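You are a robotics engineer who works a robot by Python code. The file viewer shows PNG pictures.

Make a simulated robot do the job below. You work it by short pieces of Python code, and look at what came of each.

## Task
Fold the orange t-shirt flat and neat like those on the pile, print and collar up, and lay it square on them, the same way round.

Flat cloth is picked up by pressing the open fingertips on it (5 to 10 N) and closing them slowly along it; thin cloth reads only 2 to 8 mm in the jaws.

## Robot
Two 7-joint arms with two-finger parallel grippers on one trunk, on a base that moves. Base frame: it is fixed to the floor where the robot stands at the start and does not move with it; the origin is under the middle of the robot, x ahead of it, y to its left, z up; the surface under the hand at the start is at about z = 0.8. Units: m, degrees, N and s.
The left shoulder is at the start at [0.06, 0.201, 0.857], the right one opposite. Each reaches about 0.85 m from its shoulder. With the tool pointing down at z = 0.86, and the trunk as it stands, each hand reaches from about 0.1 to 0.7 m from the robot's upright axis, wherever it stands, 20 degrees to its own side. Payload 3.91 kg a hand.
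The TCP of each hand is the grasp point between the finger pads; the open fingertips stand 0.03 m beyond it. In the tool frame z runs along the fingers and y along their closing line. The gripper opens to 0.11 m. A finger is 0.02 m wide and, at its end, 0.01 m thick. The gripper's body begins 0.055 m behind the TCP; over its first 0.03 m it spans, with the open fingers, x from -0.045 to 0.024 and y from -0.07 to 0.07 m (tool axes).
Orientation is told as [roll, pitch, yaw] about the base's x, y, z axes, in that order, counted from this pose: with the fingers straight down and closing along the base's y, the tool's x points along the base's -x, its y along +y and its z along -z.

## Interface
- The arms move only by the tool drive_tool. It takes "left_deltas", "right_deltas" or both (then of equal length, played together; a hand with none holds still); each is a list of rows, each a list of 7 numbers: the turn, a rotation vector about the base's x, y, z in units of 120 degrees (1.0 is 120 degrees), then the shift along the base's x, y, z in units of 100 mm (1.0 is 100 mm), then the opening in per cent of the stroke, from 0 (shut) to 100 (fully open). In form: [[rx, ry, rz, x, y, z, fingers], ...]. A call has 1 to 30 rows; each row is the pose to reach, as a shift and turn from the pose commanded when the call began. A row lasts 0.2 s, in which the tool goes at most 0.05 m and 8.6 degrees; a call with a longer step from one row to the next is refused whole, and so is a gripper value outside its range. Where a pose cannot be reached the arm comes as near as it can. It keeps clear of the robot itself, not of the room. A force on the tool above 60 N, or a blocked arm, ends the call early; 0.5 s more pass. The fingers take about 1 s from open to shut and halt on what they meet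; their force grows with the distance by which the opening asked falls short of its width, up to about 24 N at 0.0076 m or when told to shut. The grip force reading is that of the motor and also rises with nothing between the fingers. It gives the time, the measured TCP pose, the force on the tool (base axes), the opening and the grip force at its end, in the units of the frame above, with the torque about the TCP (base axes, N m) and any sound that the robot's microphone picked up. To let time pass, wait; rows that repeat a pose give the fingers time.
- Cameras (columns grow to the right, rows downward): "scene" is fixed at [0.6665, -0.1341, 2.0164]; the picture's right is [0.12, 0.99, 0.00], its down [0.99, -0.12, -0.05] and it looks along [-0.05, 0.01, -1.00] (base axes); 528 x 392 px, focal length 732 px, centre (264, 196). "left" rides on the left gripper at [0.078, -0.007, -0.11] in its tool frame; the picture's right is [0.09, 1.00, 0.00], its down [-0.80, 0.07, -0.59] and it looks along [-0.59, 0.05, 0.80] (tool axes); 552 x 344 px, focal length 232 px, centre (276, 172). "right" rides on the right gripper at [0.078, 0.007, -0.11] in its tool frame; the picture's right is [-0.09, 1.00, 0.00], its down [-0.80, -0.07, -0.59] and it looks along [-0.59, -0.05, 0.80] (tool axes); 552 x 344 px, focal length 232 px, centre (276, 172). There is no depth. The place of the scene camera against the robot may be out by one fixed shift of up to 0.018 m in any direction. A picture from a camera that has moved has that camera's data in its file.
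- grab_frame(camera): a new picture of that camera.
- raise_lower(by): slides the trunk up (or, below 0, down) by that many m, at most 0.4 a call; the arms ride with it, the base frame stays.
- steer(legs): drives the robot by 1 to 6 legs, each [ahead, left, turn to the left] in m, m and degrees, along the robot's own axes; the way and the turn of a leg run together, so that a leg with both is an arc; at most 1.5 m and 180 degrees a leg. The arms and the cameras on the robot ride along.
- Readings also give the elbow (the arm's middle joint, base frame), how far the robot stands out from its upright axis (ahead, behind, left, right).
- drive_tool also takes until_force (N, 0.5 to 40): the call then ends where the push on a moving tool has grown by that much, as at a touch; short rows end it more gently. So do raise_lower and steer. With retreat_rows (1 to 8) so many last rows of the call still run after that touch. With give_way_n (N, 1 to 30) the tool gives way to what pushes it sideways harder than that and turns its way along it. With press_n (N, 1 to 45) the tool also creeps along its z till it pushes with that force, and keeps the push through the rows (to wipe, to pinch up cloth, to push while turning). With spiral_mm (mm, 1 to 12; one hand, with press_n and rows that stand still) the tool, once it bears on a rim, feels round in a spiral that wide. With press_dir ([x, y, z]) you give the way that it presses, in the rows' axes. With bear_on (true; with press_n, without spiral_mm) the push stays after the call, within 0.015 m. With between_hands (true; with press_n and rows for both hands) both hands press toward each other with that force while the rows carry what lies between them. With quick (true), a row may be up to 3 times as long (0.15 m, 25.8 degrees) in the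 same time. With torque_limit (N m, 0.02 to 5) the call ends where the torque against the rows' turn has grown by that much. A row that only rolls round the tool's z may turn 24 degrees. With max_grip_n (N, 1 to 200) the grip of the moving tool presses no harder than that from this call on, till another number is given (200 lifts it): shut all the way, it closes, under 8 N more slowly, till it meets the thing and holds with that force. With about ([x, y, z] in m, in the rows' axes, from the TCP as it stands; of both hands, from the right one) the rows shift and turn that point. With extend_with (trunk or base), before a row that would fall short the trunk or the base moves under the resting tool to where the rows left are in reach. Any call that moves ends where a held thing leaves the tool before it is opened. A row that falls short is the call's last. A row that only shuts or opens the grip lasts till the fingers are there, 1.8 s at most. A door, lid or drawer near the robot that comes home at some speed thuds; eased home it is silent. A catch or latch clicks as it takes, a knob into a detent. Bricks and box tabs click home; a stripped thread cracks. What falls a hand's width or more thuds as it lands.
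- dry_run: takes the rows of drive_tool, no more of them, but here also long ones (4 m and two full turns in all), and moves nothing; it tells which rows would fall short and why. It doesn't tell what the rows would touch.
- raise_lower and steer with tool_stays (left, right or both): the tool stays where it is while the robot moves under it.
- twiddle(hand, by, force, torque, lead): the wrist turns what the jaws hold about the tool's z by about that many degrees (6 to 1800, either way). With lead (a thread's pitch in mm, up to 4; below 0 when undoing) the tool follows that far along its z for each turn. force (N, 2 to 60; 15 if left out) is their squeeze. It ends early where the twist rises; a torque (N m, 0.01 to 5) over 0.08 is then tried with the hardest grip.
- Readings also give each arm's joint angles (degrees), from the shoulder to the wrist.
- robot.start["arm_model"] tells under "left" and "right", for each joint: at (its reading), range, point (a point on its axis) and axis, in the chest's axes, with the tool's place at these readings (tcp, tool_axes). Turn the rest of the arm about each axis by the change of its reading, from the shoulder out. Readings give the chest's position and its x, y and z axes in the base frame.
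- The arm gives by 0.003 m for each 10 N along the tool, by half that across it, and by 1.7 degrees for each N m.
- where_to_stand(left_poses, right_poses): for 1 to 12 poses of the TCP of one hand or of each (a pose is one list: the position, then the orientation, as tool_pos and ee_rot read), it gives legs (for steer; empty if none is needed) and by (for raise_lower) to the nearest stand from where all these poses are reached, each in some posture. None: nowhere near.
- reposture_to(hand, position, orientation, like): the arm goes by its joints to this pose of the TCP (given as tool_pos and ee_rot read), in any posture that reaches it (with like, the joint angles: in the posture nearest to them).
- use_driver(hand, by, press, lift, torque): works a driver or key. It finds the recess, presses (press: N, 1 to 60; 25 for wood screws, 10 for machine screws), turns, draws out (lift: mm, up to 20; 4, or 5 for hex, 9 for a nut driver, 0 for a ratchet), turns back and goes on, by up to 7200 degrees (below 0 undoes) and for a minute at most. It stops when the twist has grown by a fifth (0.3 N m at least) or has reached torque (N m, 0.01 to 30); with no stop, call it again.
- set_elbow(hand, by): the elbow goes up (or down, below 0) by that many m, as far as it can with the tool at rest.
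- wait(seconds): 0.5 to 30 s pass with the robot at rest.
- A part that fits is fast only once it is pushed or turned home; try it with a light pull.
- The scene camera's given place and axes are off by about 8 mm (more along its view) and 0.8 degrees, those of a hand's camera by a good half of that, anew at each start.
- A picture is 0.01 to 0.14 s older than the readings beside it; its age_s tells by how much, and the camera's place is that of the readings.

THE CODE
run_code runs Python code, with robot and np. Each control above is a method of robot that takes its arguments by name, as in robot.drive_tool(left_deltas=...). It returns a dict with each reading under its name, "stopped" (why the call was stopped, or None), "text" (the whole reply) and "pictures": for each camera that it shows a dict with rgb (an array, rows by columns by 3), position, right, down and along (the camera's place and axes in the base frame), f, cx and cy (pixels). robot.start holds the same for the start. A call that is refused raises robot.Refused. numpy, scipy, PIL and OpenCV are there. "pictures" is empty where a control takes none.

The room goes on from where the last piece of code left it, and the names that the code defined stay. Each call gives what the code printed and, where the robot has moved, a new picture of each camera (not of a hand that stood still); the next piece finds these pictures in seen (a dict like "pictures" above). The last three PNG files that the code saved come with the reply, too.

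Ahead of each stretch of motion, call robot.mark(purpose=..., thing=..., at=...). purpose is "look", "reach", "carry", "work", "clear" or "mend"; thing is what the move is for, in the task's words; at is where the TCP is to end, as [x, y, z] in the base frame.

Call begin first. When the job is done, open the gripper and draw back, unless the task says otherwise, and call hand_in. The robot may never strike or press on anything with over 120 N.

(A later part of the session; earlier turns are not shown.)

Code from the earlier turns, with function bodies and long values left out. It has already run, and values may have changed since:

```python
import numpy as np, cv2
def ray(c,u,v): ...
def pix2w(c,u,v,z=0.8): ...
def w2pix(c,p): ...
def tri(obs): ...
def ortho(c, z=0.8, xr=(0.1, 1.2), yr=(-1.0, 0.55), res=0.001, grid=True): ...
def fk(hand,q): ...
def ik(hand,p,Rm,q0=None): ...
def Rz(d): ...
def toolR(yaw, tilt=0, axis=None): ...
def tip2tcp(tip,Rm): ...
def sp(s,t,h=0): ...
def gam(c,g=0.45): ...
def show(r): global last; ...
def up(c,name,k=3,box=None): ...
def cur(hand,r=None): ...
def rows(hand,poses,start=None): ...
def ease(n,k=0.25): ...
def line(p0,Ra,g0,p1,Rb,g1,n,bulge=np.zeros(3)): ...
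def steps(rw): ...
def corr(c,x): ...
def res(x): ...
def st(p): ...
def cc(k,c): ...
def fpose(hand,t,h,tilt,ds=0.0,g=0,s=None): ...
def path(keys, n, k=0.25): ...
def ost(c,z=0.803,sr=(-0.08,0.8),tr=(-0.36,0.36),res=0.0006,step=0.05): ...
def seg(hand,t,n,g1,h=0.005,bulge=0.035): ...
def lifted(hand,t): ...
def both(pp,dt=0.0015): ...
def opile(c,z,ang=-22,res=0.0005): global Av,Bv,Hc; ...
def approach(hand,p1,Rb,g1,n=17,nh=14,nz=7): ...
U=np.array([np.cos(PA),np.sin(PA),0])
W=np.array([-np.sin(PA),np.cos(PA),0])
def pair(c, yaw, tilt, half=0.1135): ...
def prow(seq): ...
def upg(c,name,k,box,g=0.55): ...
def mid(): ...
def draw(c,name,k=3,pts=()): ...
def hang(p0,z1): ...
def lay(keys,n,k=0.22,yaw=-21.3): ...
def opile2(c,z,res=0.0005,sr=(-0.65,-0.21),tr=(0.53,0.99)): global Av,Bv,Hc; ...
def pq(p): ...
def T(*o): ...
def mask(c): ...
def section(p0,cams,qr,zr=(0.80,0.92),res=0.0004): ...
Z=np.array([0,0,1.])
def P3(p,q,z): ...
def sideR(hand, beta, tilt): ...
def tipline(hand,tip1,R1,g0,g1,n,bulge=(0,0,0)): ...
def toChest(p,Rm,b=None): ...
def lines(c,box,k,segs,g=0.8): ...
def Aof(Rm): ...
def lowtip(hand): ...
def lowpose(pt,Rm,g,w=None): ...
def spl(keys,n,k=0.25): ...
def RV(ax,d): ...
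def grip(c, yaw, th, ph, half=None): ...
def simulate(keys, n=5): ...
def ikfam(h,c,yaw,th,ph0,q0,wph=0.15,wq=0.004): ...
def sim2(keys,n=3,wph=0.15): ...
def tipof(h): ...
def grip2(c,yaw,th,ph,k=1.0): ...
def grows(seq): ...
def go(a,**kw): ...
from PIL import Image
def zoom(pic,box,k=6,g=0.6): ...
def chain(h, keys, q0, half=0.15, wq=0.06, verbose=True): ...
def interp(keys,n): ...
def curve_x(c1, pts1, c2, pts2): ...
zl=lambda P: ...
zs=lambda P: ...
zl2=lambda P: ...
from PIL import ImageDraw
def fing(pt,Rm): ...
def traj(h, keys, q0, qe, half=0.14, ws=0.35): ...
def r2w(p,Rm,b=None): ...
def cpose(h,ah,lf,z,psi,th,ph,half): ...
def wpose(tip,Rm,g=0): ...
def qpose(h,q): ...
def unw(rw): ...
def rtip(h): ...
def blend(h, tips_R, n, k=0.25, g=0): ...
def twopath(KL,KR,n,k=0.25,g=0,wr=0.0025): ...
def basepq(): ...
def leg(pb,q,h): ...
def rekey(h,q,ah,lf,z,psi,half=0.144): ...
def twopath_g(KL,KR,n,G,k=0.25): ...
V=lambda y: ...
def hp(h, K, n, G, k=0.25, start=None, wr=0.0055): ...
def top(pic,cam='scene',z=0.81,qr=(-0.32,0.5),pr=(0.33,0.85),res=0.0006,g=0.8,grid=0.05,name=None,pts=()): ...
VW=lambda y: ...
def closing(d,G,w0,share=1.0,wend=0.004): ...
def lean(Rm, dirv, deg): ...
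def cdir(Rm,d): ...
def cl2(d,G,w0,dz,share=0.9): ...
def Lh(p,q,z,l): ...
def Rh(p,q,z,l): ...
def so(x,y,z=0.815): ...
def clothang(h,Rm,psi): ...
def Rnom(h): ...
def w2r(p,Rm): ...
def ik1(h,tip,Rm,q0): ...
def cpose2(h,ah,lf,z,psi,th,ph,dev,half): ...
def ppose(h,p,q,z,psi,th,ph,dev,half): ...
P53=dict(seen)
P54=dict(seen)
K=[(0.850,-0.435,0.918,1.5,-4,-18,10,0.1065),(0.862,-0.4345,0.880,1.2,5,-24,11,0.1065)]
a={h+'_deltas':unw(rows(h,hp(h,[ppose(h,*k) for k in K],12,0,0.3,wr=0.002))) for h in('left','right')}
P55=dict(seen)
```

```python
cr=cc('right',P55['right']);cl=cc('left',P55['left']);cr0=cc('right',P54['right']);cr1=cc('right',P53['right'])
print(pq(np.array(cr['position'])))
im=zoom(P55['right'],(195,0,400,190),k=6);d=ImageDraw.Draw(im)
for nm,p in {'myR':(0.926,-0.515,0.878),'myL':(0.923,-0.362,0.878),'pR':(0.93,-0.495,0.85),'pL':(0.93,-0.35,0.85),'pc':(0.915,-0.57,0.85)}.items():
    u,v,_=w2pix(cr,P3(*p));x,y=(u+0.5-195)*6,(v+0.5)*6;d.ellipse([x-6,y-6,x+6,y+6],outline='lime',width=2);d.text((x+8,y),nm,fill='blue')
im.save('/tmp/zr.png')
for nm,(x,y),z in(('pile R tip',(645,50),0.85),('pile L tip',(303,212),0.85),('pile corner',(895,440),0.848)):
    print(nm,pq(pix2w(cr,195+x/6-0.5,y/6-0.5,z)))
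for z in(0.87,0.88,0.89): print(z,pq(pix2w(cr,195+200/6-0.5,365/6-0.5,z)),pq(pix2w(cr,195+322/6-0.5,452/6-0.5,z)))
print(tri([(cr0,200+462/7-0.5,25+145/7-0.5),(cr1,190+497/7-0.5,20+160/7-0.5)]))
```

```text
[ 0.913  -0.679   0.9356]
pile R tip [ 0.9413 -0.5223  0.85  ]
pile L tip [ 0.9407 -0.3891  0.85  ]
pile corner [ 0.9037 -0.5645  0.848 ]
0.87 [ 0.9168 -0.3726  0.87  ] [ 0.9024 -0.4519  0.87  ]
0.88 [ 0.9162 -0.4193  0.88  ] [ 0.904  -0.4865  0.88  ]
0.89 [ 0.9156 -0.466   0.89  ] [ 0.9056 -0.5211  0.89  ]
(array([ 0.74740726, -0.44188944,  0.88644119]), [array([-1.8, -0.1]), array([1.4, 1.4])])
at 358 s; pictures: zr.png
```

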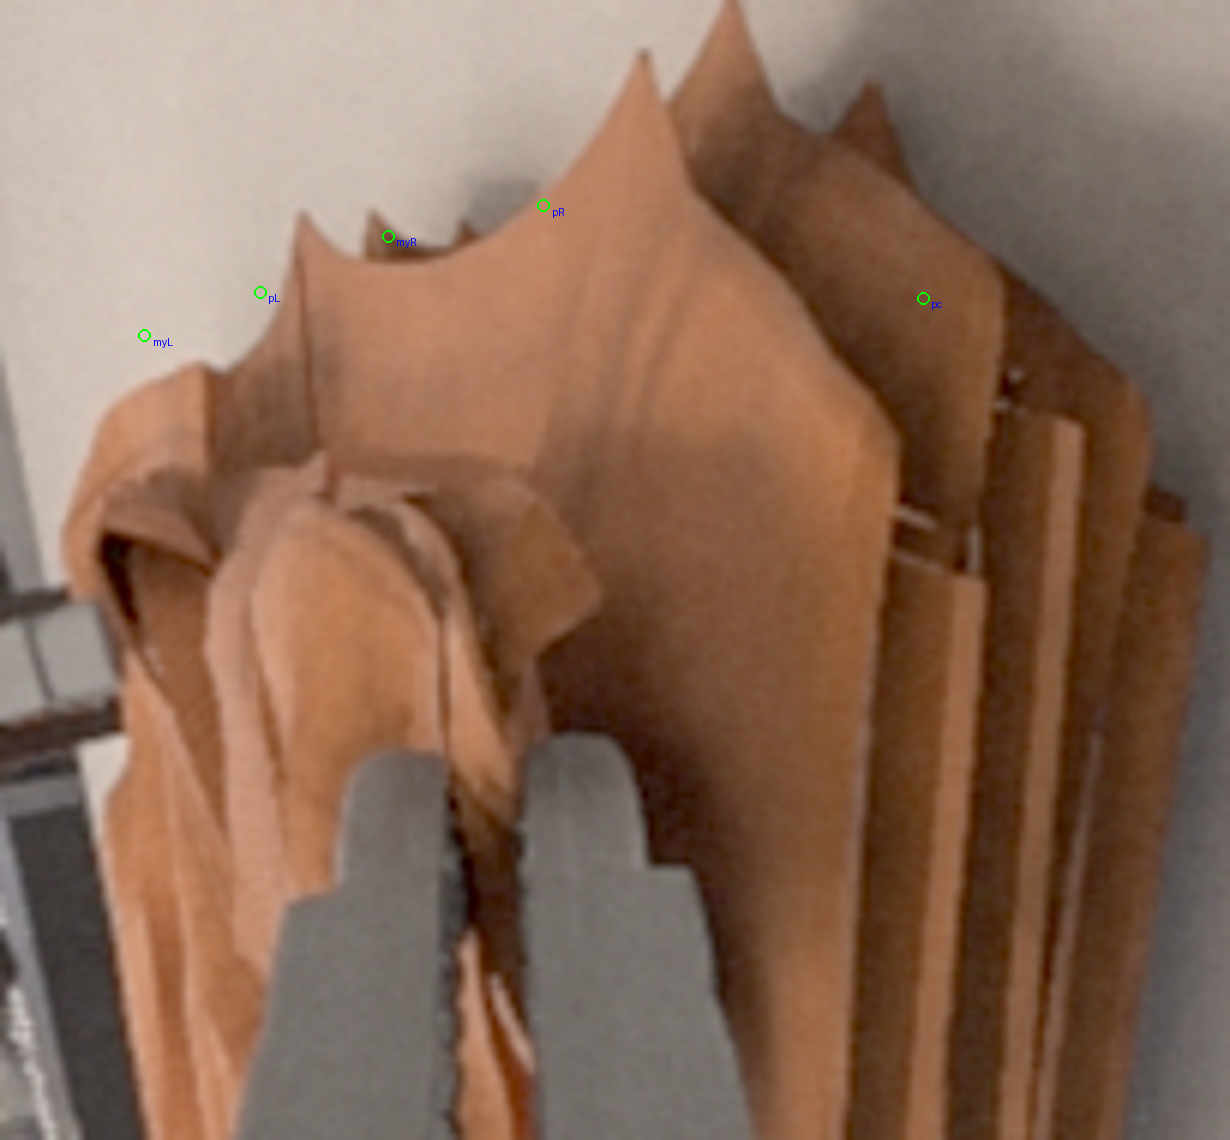

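```python
for nm,(xl,yl),(xr,yr) in(('A',(225,440),(200,365)),('B',(225,440),(322,452)),('C',(213,600),(200,365)),('D',(150,380),(95,430)),('E',(150,380),(215,620)),('F',(130,140),(105,540))):
    p,e=tri([(cl,180+xl/5-0.5,yl/5-0.5),(cr,195+xr/6-0.5,yr/6-0.5)]);print(nm,pq(p),e)
```

```text
A [ 0.9092 -0.483   0.8844] [array([-6.3,  6.2]), array([12.9,  7.7])]
B [ 0.9026 -0.4818  0.8773] [array([-0.8,  1.1]), array([1.8, 1.3])]
C [ 0.9171 -0.4435  0.8876] [array([ 1.8, -1.4]), array([-2.8, -1.3])]
D [ 0.9032 -0.5044  0.8999] [array([-8. ,  6.4]), array([18.1,  8.2])]
E [ 0.8821 -0.4754  0.8942] [array([-0.8,  1.1]), array([1.5, 1. ])]
F [ 0.8794 -0.5456  0.8985] [array([-11.8,  20.7]), array([39.8, 35. ])]
at 358 s; pictures: none, as the robot has not moved
```

```python
a={}
for h,sg in(('left',1),('right',-1)):
    t1,R1=ppose(h,0.872,-0.4335,0.876,1.0,3,-24,13,0.1075)
    A_=hp(h,[(t1,R1)],4,0,0.3)
    lt=t1-0.0035*Aof(R1)
    for g,w in((14,0.009),(26,0.018),(26,0.027),(26,0.0286)): A_.append(lowpose(lt,R1,g,w))
    for e in ease(10,0.3): A_.append(lowpose(lt+e*(sg*0.062*W-0.004*U+0.002*Z),R1,26))
    a[h+'_deltas']=unw(rows(h,A_))
robot.mark(purpose='clear',thing='orange t-shirt',at=[float(x) for x in A_[-1][0]])
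r=go(a)
```

```text
((np.float64(0.0084), np.float64(0.9)), (np.float64(0.0084), np.float64(0.83))) every row is in reach
stopped: None t 362.3
left [0.7112, -0.5401, 0.8999] [-66.9, -2.9, -7.2] F [-0.1, 0.3, 0.1] w 0.029 g 0.0 q [29.9, 78.8, 24.8, 43.9, 26.0, 64.9, -27.3]
right [0.5744, -0.8993, 0.8992] [-66.7, 2.9, 146.7] F [0.0, 0.0, -0.1] w 0.0286 g 0.1 q [16.5, 80.5, -13.3, 37.2, 62.6, 78.5, 144.7]
base [0.0171, -0.475, -21.7] chest [0.0192, -0.4742, 1.1349]
at 362 s; pictures: scene, right, left
```

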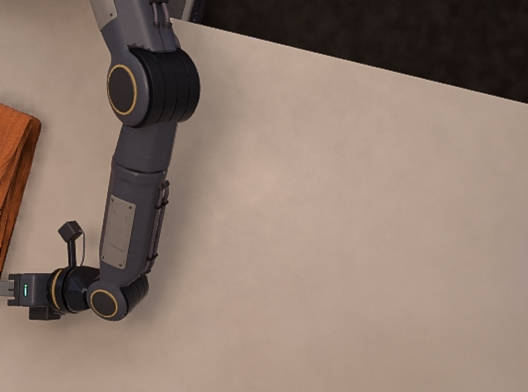

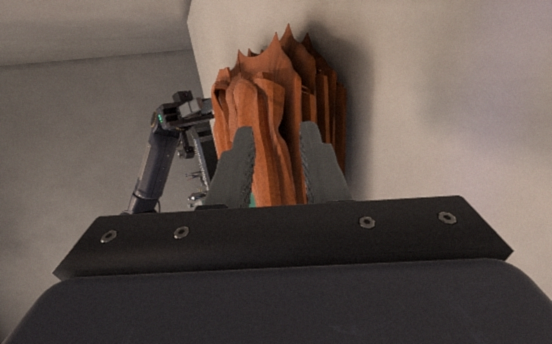

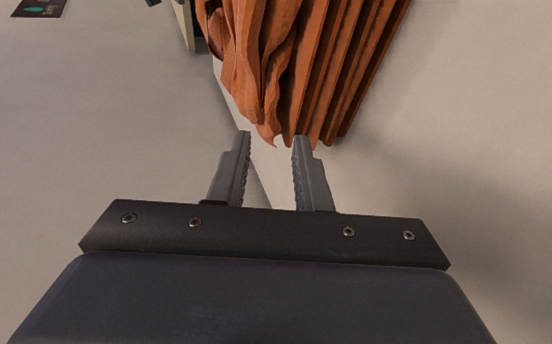

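```python
P56=dict(seen)
(tl,Rl),(tr_,Rr)=(tipof('left'),cur('left')[1]),(tipof('right'),cur('right')[1])
aL=hp('left',[(tl+0.012*W+0.05*Z-0.01*U,Rl),(P3(0.64,-0.30,1.13),VW(-15))],22,[26,30,100],0.25)
aR=hp('right',[(tr_-0.012*W+0.05*Z-0.01*U,Rr),(P3(0.76,-0.60,1.13),VW(100))],22,[26,30,100],0.25)
robot.mark(purpose='clear',thing='orange t-shirt',at=[float(x) for x in aR[-1][0]])
r=go(dict(left_deltas=unw(rows('left',aL)),right_deltas=unw(rows('right',aR))))
```

```text
((np.float64(0.0226), np.float64(7.42)), (np.float64(0.0218), np.float64(9.63))) right hand would fall short: row 14, 15, 16, 17, 18, 19, 20, 21, 22 (row 14: joint 7 at its end (1 is at the shoulder); short by 0.005 m and 3.0 degrees; another posture of the arm reaches the last pose; with extend_with the robot looks for a place from which the rows are in reach)
at 362 s; pictures: scene
```

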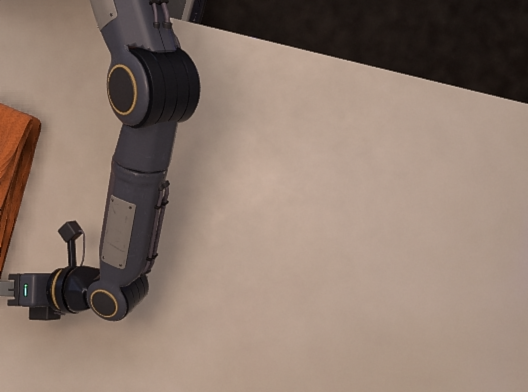

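```python
aR=hp('right',[(tr_-0.012*W+0.05*Z-0.01*U,Rr),(P3(0.80,-0.54,1.08),lean(VW(-165),U,25))],22,[26,30,100],0.25)
robot.mark(purpose='clear',thing='orange t-shirt',at=[float(x) for x in aR[-1][0]])
r=go(dict(left_deltas=unw(rows('left',aL)),right_deltas=unw(rows('right',aR))))
```

```text
((np.float64(0.0226), np.float64(7.42)), (np.float64(0.0182), np.float64(7.73))) every row is in reach
stopped: None t 367.2
left [0.4852, -0.5134, 1.1599] [0.1, -0.1, -36.8] F [0.1, -0.1, 0.0] w 0.108 g 0.1 q [-10.7, 22.1, 12.4, 90.9, -24.0, 76.6, 14.9]
right [0.5352, -0.7909, 1.1081] [7.0, 23.8, 175.3] F [0.2, 0.2, 0.2] w 0.1094 g 0.1 q [-50.1, 48.4, -54.7, 82.6, 20.2, 43.1, 162.2]
base [0.0171, -0.475, -21.7] chest [0.0182, -0.4735, 1.1351]
at 367 s; pictures: scene, right, left
```

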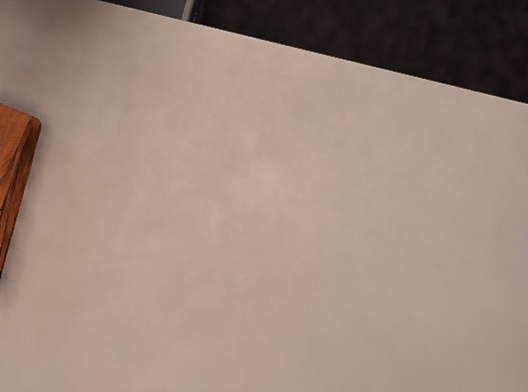

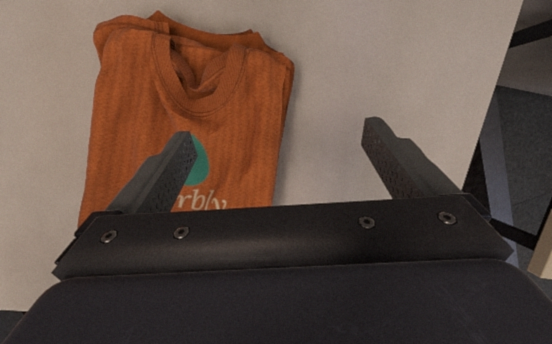

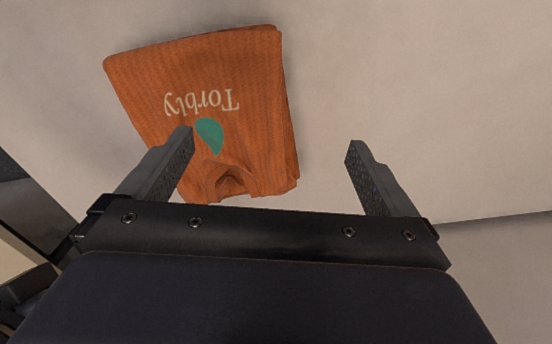

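```python
P57=dict(seen)
def outl(im,qr,pr,res):
    poly=np.array([(0.58,-0.298),(0.904,-0.288),(0.941,-0.355),(0.941,-0.50),(0.904,-0.57),(0.58,-0.572)])
    cv2.polylines(im,[np.array([[(qr[1]-q)/res,(pr[1]-p)/res] for p,q in poly]).astype(np.int32)],True,(0,255,0),1);return im
qr,pr,res=(-0.63,-0.23),(0.53,0.99),0.0006
i1=outl(top(P57['left'],'left',z=0.868,qr=qr,pr=pr,res=res),qr,pr,res);i2=outl(top(P57['right'],'right',z=0.868,qr=qr,pr=pr,res=res),qr,pr,res)
Image.fromarray(np.hstack([i1,i2])).save('/tmp/t.png')
zoom(P57['right'],(80,0,310,215),k=5,g=0.7).save('/tmp/zr.png')
o=Image.new('RGB',(1400,900));o.paste(zoom(P56['right'],(200,10,370,215),k=4),(0,0));o.paste(zoom(P56['left'],(185,0,365,170),k=4),(680,0));o.save('/tmp/o.png')
```

```text
at 367 s; pictures: t.png, zr.png, o.png
```

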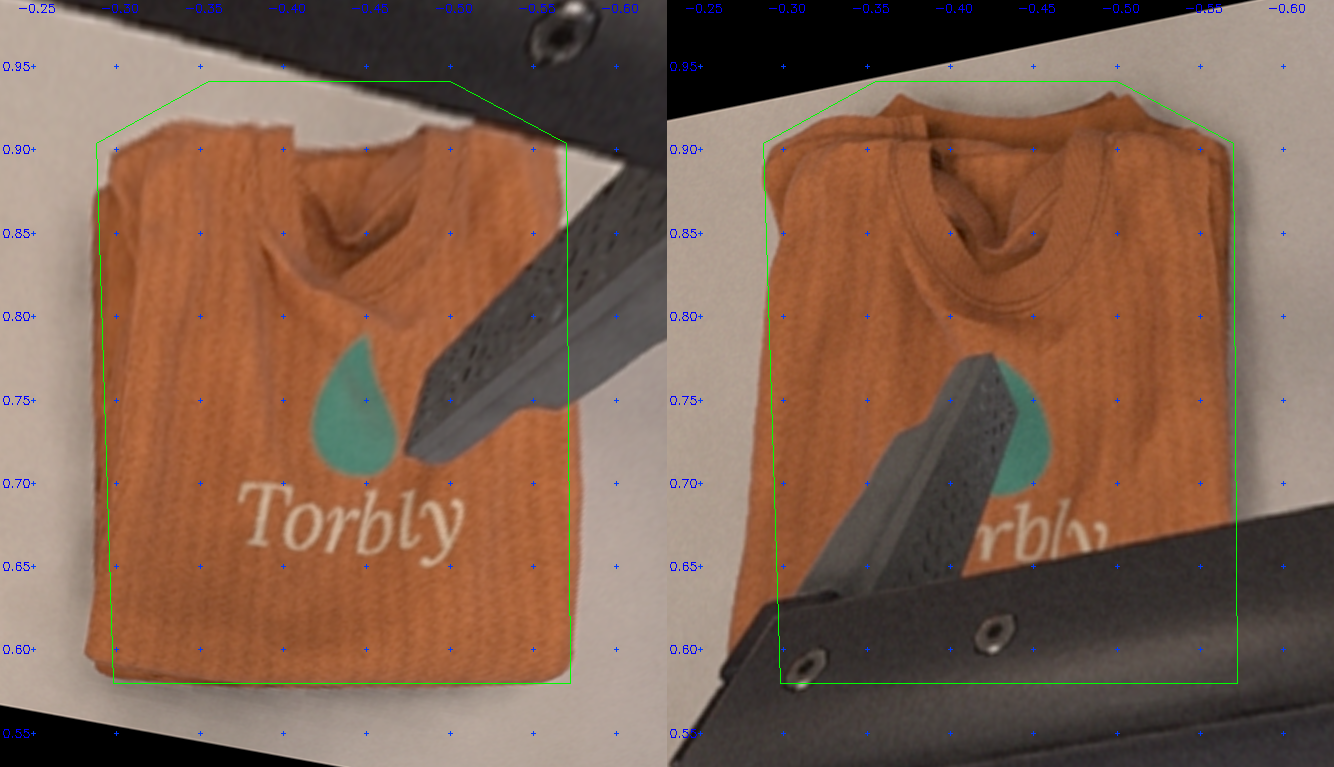

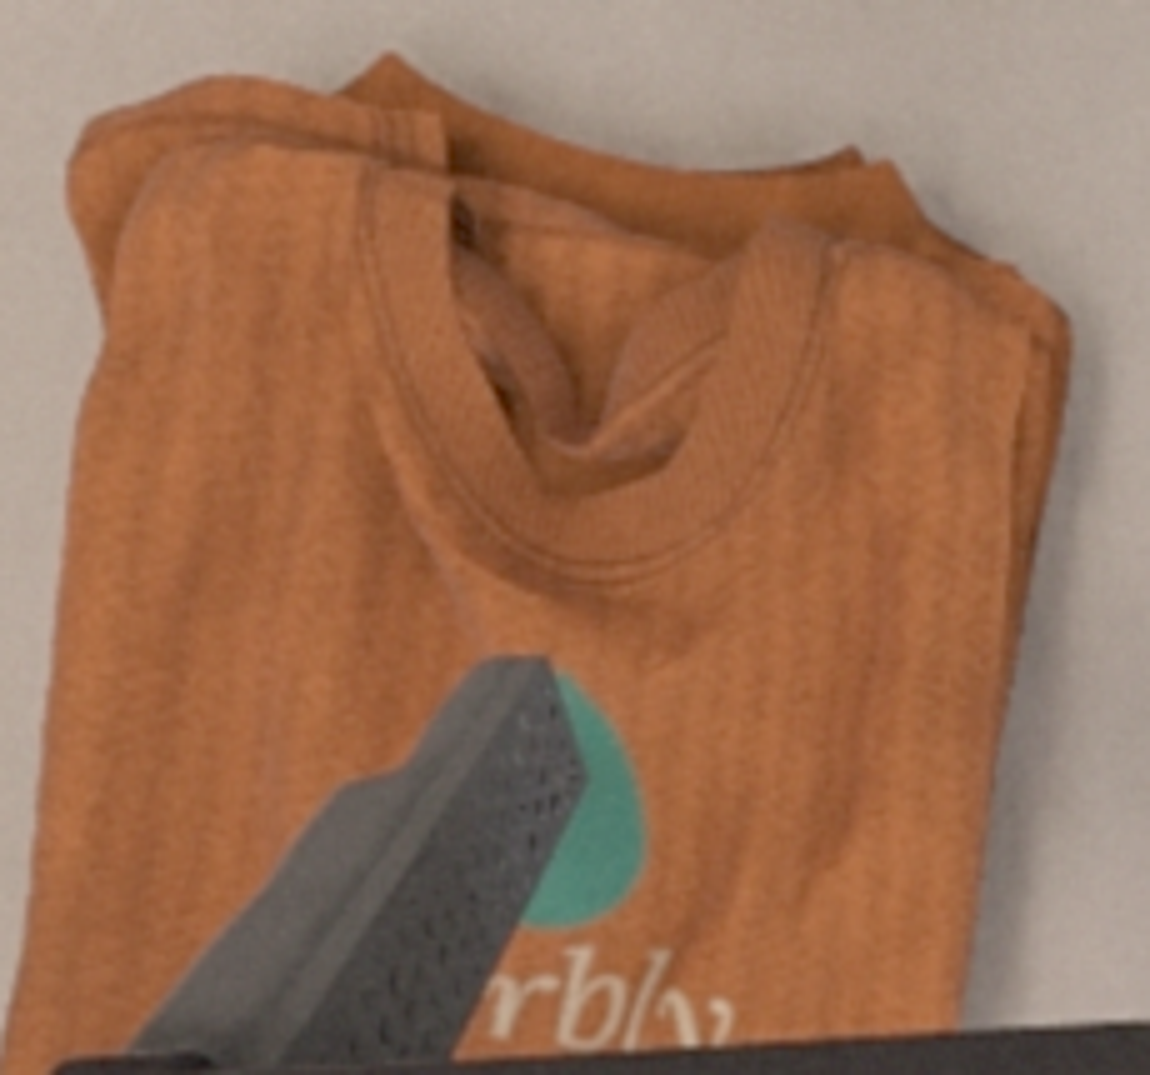

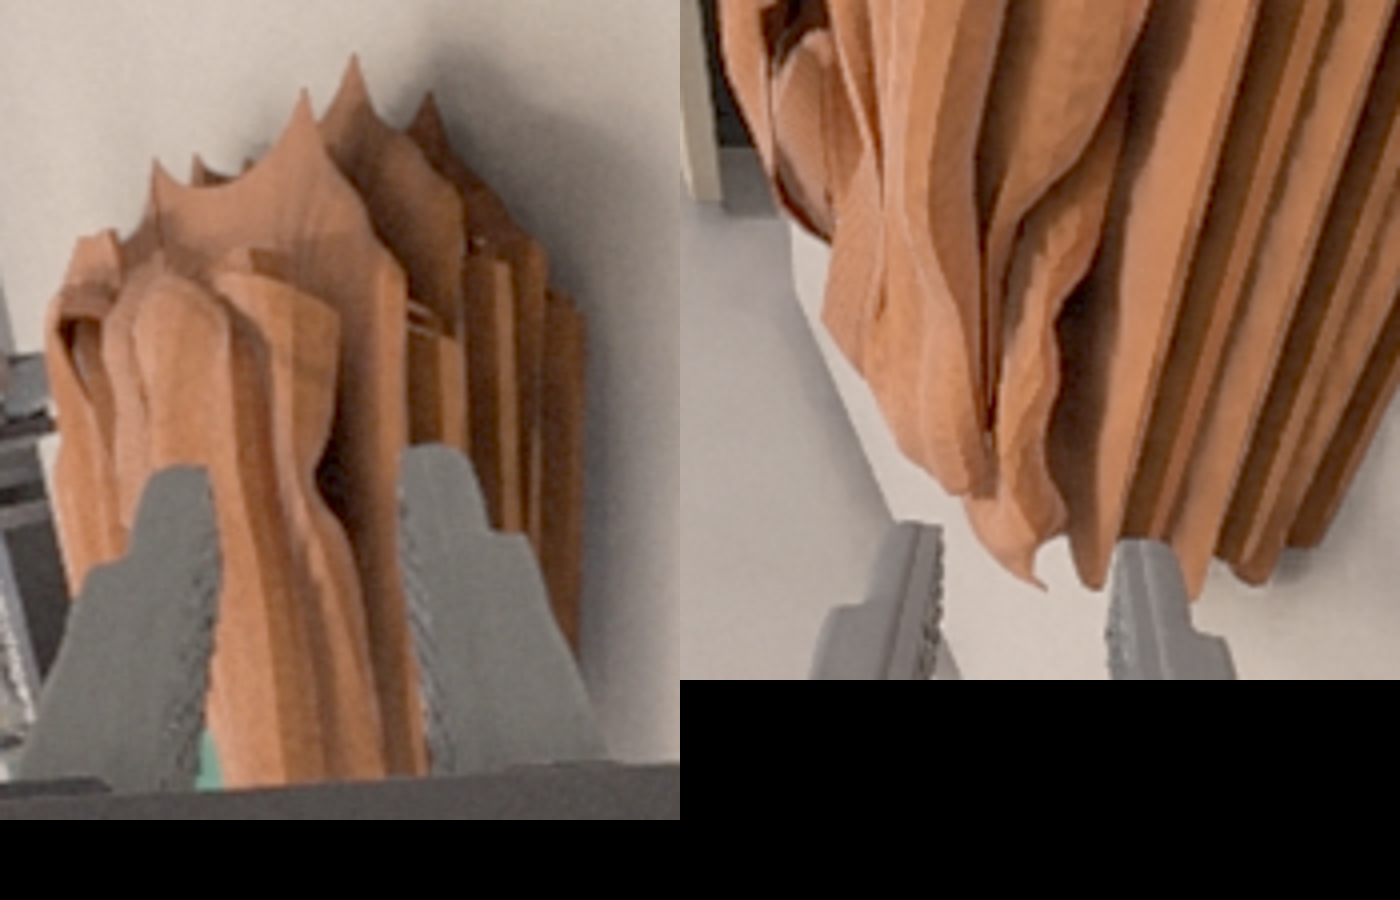

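```python
cl=cc('left',P57['left']);cr=cc('right',P57['right'])
# dense stereo by plane sweep on orthophotos
def orth(pic,cam,z,qr,pr,res): return top(pic,cam,z=z,qr=qr,pr=pr,res=res,grid=0,g=1.0).astype(np.float32)
qr,pr,res=(-0.6,-0.26),(0.64,0.94),0.001
zs=np.arange(0.84,0.92,0.002);S=[]
for z in zs:
    a_=orth(P57['left'],'left',z,qr,pr,res).mean(2);b_=orth(P57['right'],'right',z,qr,pr,res).mean(2)
    f=lambda x:cv2.GaussianBlur(x,(0,0),1.2)-cv2.GaussianBlur(x,(0,0),7)
    a_,b_=f(a_),f(b_);w=lambda x:cv2.GaussianBlur(x,(0,0),9)
    S.append(w(a_*b_)/np.sqrt(w(a_*a_)*w(b_*b_)+1e-3))
S=np.array(S);Hh=zs[S.argmax(0)];Cf=S.max(0)
for p in np.arange(0.90,0.65,-0.03):
    print('%.2f'%p,' '.join(('%3d'%round((Hh[int((pr[1]-p)/res),int((qr[1]-q)/res)]-0.8)*1000) if Cf[int((pr[1]-p)/res),int((qr[1]-q)/res)]>0.65 else '  .') for q in np.arange(-0.30,-0.58,-0.02)))
zoom(P57['left'],(95,15,310,215),k=5,g=0.7).save('/tmp/zl.png')
```

```text
0.90   .   .   .   .   .   .   . 112   .   .   .   .   .   .
0.87   .   .   .   .   .   .   .   .   .   .   .   .   .   .
0.84   .   .   .   .   .   .   .   .   .   .   .   .   .   .
0.81  62   .   .  90  90  90   .   .   .   .   .   .   .   .
0.78  66   .   .   .   .   .   .   .   .   .   .   .   .   .
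0.75  70   .   .   .   .   .   .   .   .   .   .   .   .   .
0.72  76   .   .   .   .   .   .   .   .   .   .   .   .   .
0.69  80   .   .   .   .   .   .  80   .   .  90   .   .   .
0.66  84   .   .   .   .   .   .   .   .   .   .   .   .   .
at 367 s; pictures: zl.png
```

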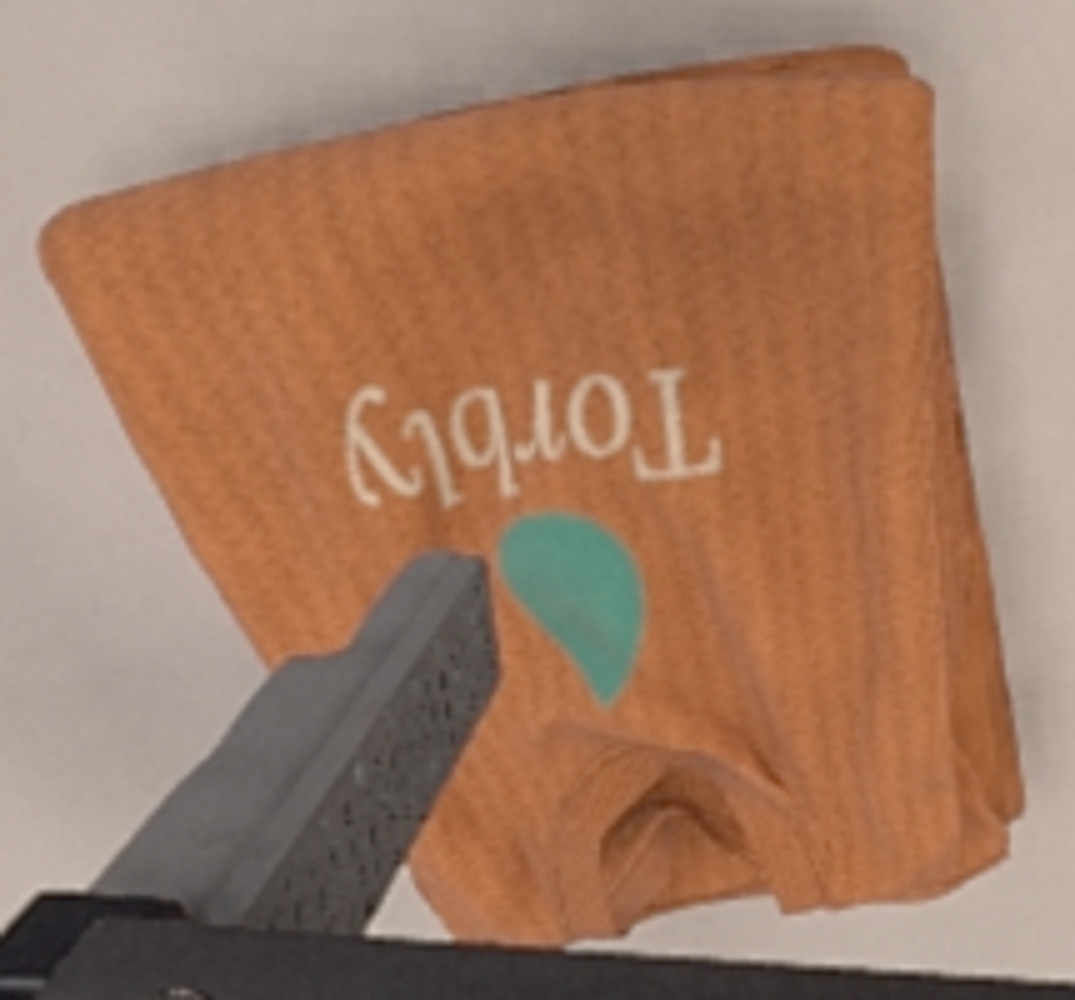

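```python
from PIL import Image
P58={}
for c in ['scene','left','right']:
    r=robot.grab_frame(camera=c)
    P58[c]=r['pictures'][c]
    print(c,P58[c]['rgb'].shape,np.round(P58[c]['position'],3))
for c in P58:
    im=Image.fromarray(P58[c]['rgb'])
    im=im.resize((im.width*2,im.height*2),Image.LANCZOS)
    im.save(f'f_{c}.png')
```

```text
scene (392, 528, 3) [ 0.666 -0.134  2.016]
left (344, 552, 3) [ 0.418 -0.472  1.269]
right (344, 552, 3) [ 0.562 -0.787  1.24 ]
at 367 s; pictures: f_scene.png, f_left.png, f_right.png
```

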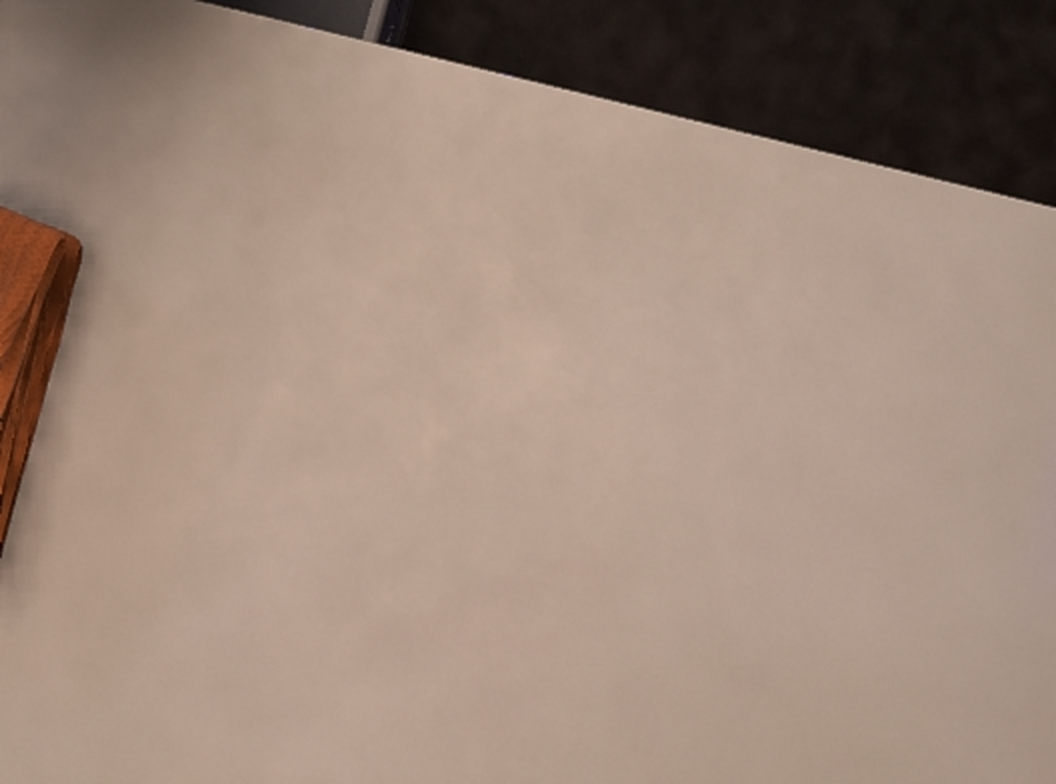

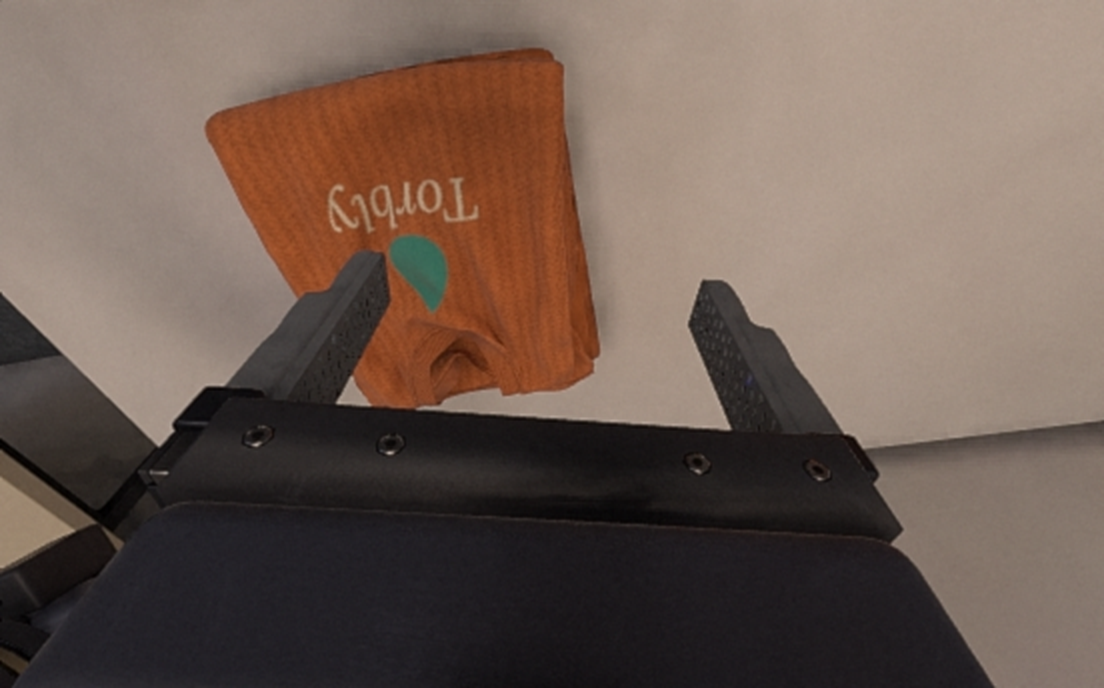

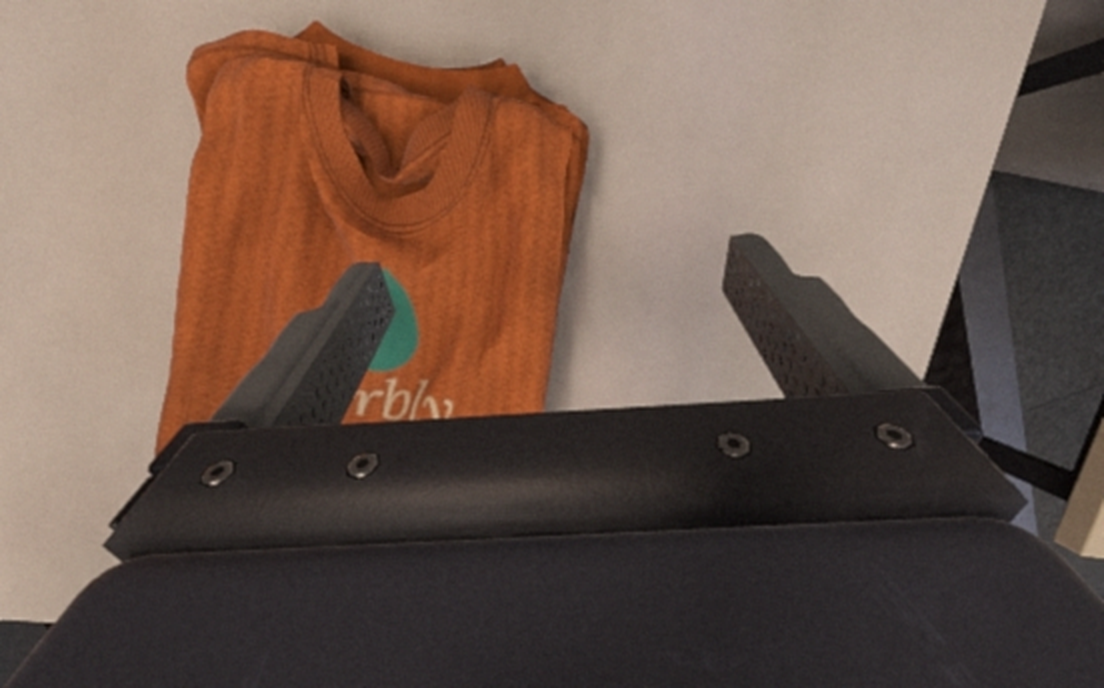

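```python
zoom(P58['right'],(80,0,310,160),5,0.7).save('zr.png')
zoom(P58['left'],(160,120,310,215),7,0.7).rotate(180).save('zl.png')
qr=(-0.62,-0.24);pr=(0.55,0.98);res=0.0007
a=outl(top(P58['right'],'right',0.875,qr,pr,res),qr,pr,res)
b=outl(top(P58['left'],'left',0.875,qr,pr,res),qr,pr,res)
Image.fromarray(np.hstack([b,a])).save('tp.png')
```

```text
at 367 s; pictures: zr.png, zl.png, tp.png
```

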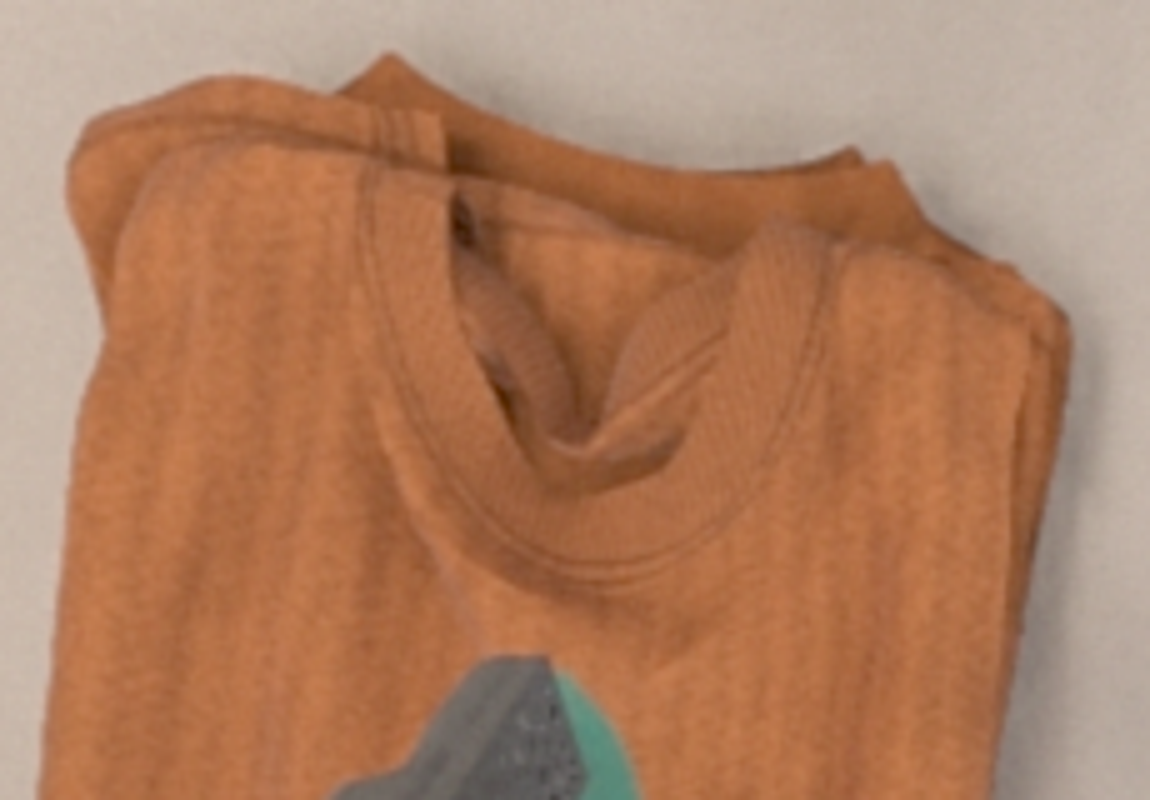

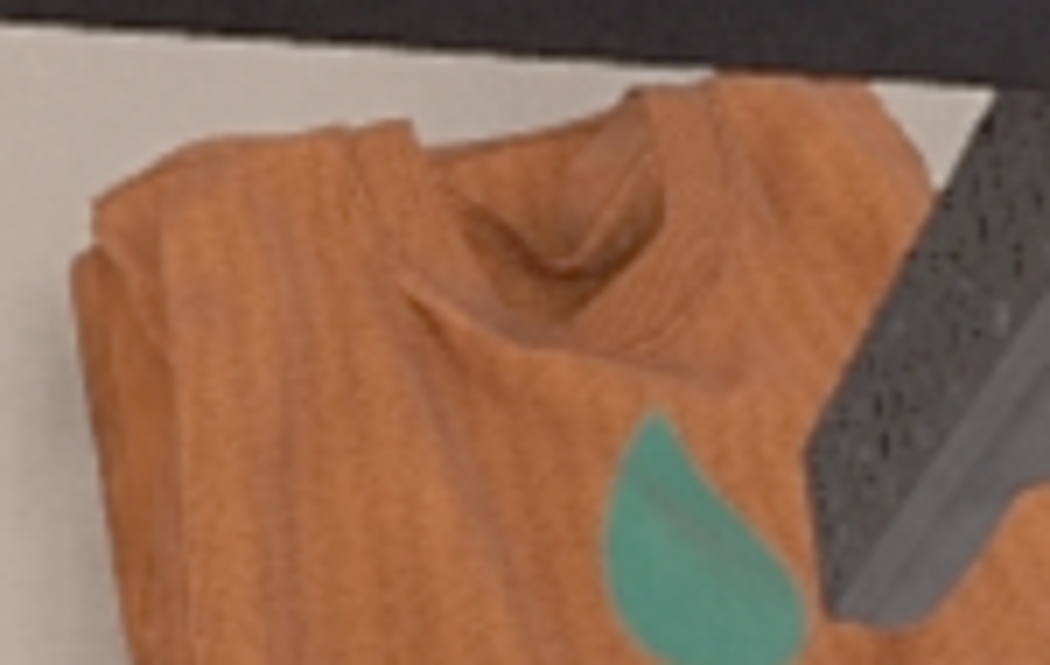

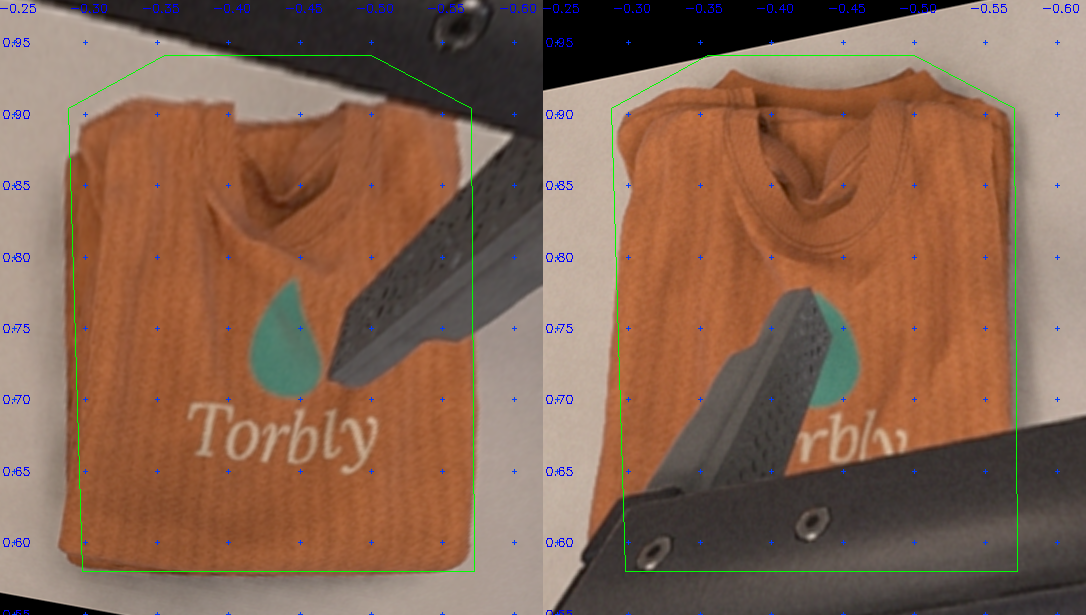

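```python
cl=cc('left',P58['left']);cr=cc('right',P58['right'])
Lz=lambda x,y:(310-x/7-0.5,215-y/7-0.5)
Rz_=lambda x,y:(80+x/5-0.5,y/5-0.5)
F={'apex':((568,265),(585,447)),'rtip':((635,90),(775,222)),'ltip_up':((410,122),(450,178)),'ltip_low':((410,122),(443,113)),'ridge0':((405,287),(378,400)),'rseam':((715,85),(835,245)),'lseam':((350,130),(372,168)),'lseam2':((350,130),(375,110)),'rin':((665,205),(685,435))}
for k,(a,b) in F.items():
    p,e=tri([(cl,*Lz(*a)),(cr,*Rz_(*b))]);print(k,np.round(pq(p),3),e)
# plane-sweep
from scipy.ndimage import gaussian_filter, uniform_filter
qr=(-0.60,-0.26);pr=(0.56,0.96);res=0.001
zs=np.arange(0.84,0.925,0.002);S=[]
def hpf(im):
    g=im.astype(float)@[0.4,0.4,0.2];g=gaussian_filter(g,1.0)-gaussian_filter(g,6);return g
for z in zs:
    a=hpf(top(P58['left'],'left',z,qr,pr,res,grid=0));b=hpf(top(P58['right'],'right',z,qr,pr,res,grid=0))
    n=gaussian_filter(a*b,10)/np.sqrt(gaussian_filter(a*a,10)*gaussian_filter(b*b,10)+1e-6);S.append(n)
S=np.array(S);zi=zs[S.argmax(0)];sm=S.max(0)
print('     ',' '.join('%5.2f'%q for q in np.arange(-0.30,-0.575,-0.02)))
for p in np.arange(0.90,0.62,-0.02):
    i=int((pr[1]-p)/res);print('%.2f '%p,' '.join(('%5.0f'%((zi[i,int((qr[1]-q)/res)]-0.8)*1000) if sm[i,int((qr[1]-q)/res)]>0.45 else '    .') for q in np.arange(-0.30,-0.575,-0.02)))
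zoom(P58['scene'],(0,90,60,300),5,0.7).save('zs.png')
```

```text
apex [ 0.839 -0.434  0.879] [array([0.6, 0.4]), array([0.8, 1. ])]
rtip [ 0.908 -0.479  0.876] [array([0.6, 0.5]), array([0.8, 1.2])]
ltip_up [ 0.898 -0.397  0.889] [array([1., 1.]), array([1.8, 2.4])]
ltip_low [ 0.91  -0.397  0.883] [array([2.8, 2.9]), array([4.9, 7.3])]
ridge0 [ 0.839 -0.381  0.883] [array([1.5, 1.3]), array([2.3, 2.7])]
rseam [ 0.9   -0.499  0.886] [array([1.8, 1.3]), array([2. , 3.5])]
lseam [ 0.896 -0.378  0.89 ] [array([0.9, 0.9]), array([1.6, 2.1])]
lseam2 [ 0.909 -0.378  0.882] [array([2.2, 2.4]), array([4.2, 5.9])]
rin [ 0.846 -0.464  0.894] [array([0.6, 0.4]), array([0.8, 1.1])]
      -0.30 -0.32 -0.34 -0.36 -0.38 -0.40 -0.42 -0.44 -0.46 -0.48 -0.50 -0.52 -0.54 -0.56
0.90      .     .     .    74     .     .   116   114   112     .     .    78     .     .
0.88      .     .     .     .     .     .     .   114     .     .     .     .     .    64
0.86     54     .     .     .     .    40     .     .     .     .    88     .     .     .
0.84     52    58     .    88    88    40     .    70    66    98    84     .     .     .
0.82     60    60     .    88    90    90     .    64    76     .     .     .     .     .
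0.80     62     .     .    90    90    92    92     .     .     .     .     .     .     .
0.78     66     .    92    48     .     .     .     .     .     .     .     .     .     .
0.76     70     .    90   124     .     .     .     .     .     .     .     .     .     .
0.74     74   124    88     .     .     .     .     .     .     .     .     .     .     .
0.72     76   122     .     .     .     .     .     .     .     .     .    88    70    68
0.70     78   122     .     .     .     .     .    80    80     .    88     .    68     .
0.68     80   120     .     .     .     .     .    80    78    88    90     .     .     .
0.66     84     .     .     .     .     .     .    78     .     .     .     .     .     .
0.64      .     .     .     .     .     .     .     .    76     .     .     .     .     .
0.62      .     .     .     .     .     .     .     .     .     .     .     .     .     .
at 367 s; pictures: zs.png
```

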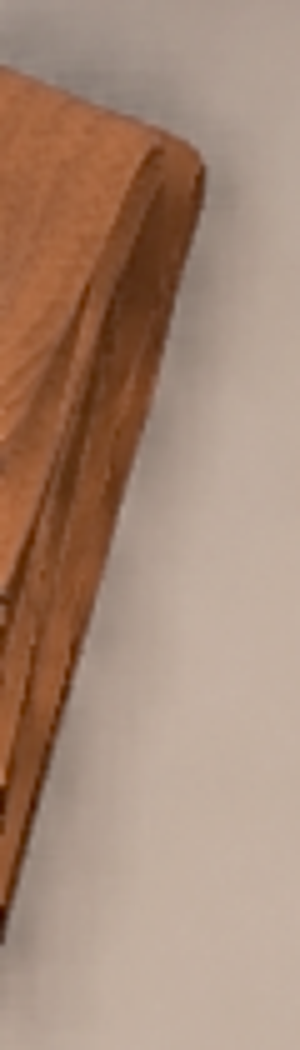

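```python
RL=lean(lean(VW(-20),U,14),-W,12);RR=lean(lean(VW(-160),U,16),W,12)
aL=P3(0.870,-0.352,0.91);aR=P3(0.873,-0.518,0.91)
n=12
pl=hp('left',[(P3(0.82,-0.33,0.99),RL),(aL,RL)],n,[100,20,0]);pr_=hp('right',[(P3(0.855,-0.528,0.97),RR),(aR,RR)],n,[100,20,0])
ext=lambda p,R_:[(tip2tcp(x,R_),R_,0.) for x in p]
a=dict(left_deltas=rows('left',pl+ext([P3(0.870,-0.352,0.865),P3(0.886,-0.326,0.865),P3(0.886,-0.326,0.91)],RL)),right_deltas=rows('right',pr_+ext([P3(0.873,-0.518,0.865),P3(0.887,-0.535,0.865),P3(0.887,-0.535,0.91)],RR)))
print(steps(a['left_deltas']),steps(a['right_deltas']),robot.dry_run(**a)['text'])
```

```text
(np.float64(0.045), np.float64(3.77)) (np.float64(0.045), np.float64(2.96)) every row is in reach
at 367 s; pictures: scene
```

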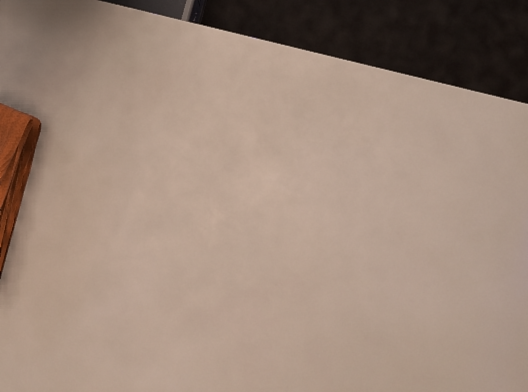

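```python
robot.mark(purpose='reach',thing='shoulders of the orange t-shirt',at=list(map(float,tip2tcp(P3(0.870,-0.352,0.87),RL))))
r=go(dict(left_deltas=rows('left',pl),right_deltas=rows('right',pr_)))
P59=r['pictures']
for h in('left','right'): print(h,np.round(pq(tipof(h)),3))
for c in('left','right'):
    zoom(P59[c],(0,0,552,344),2,0.7).save(f'f_{c}.png')
```

```text
((np.float64(0.0353), np.float64(3.77)), (np.float64(0.0215), np.float64(2.96))) every row is in reach
stopped: None t 370.1
left [0.6761, -0.6379, 0.9388] [-6.9, -17.0, -38.8] F [-0.1, -0.1, 0.3] w 0.0 g 17.9 q [-2.1, 64.6, 9.9, 59.0, -25.6, 45.8, 0.8]
right [0.612, -0.8048, 0.9383] [-6.5, 18.9, 175.4] F [0.0, -0.1, 0.0] w 0.0 g 17.9 q [-23.3, 68.7, -36.0, 60.6, 32.9, 44.1, 150.1]
base [0.0171, -0.475, -21.7] chest [0.0192, -0.4741, 1.1351]
left [ 0.87  -0.352  0.91 ]
right [ 0.873 -0.518  0.91 ]
Traceback (most recent call last):
  File "code163", line 6, in <module>
    zoom(P59[c],(0,0,552,344),2,0.7).save(f'f_{c}.png')
         ~~~^^^
KeyError: 'left'
at 370 s; pictures: scene, right, left
```

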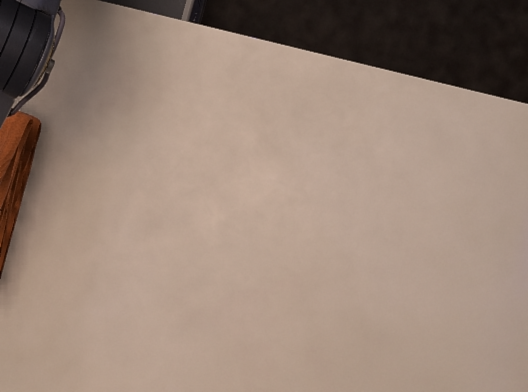

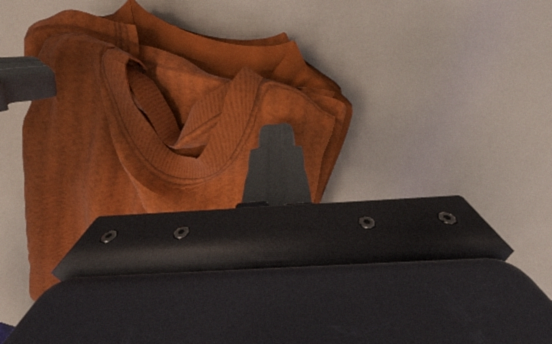

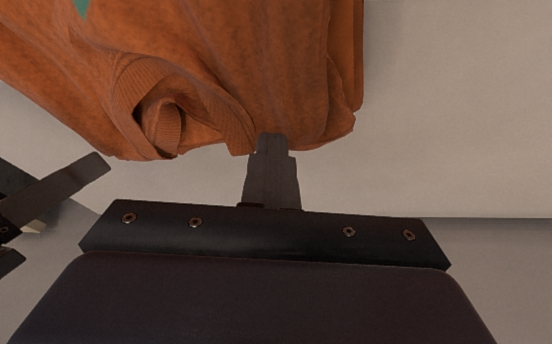

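```python
P59=dict(seen)
from PIL import ImageDraw
for c,box in(('left',(90,0,380,190)),('right',(10,0,370,215))):
    k=4 if c=='left' else 3
    im=zoom(P59[c],box,k,0.7);d=ImageDraw.Draw(im)
    for pt in[P3(0.870,-0.352,0.885),P3(0.873,-0.518,0.885),P3(0.870,-0.352,0.87),P3(0.873,-0.518,0.87)]:
        u,v,_=w2pix(cc(c,P59[c]),pt);x,y=(u+0.5-box[0])*k,(v+0.5-box[1])*k;d.ellipse([x-4,y-4,x+4,y+4],outline=(0,255,0))
    im.save(f'f_{c}.png')
```

```text
at 370 s; pictures: f_left.png, f_right.png
```

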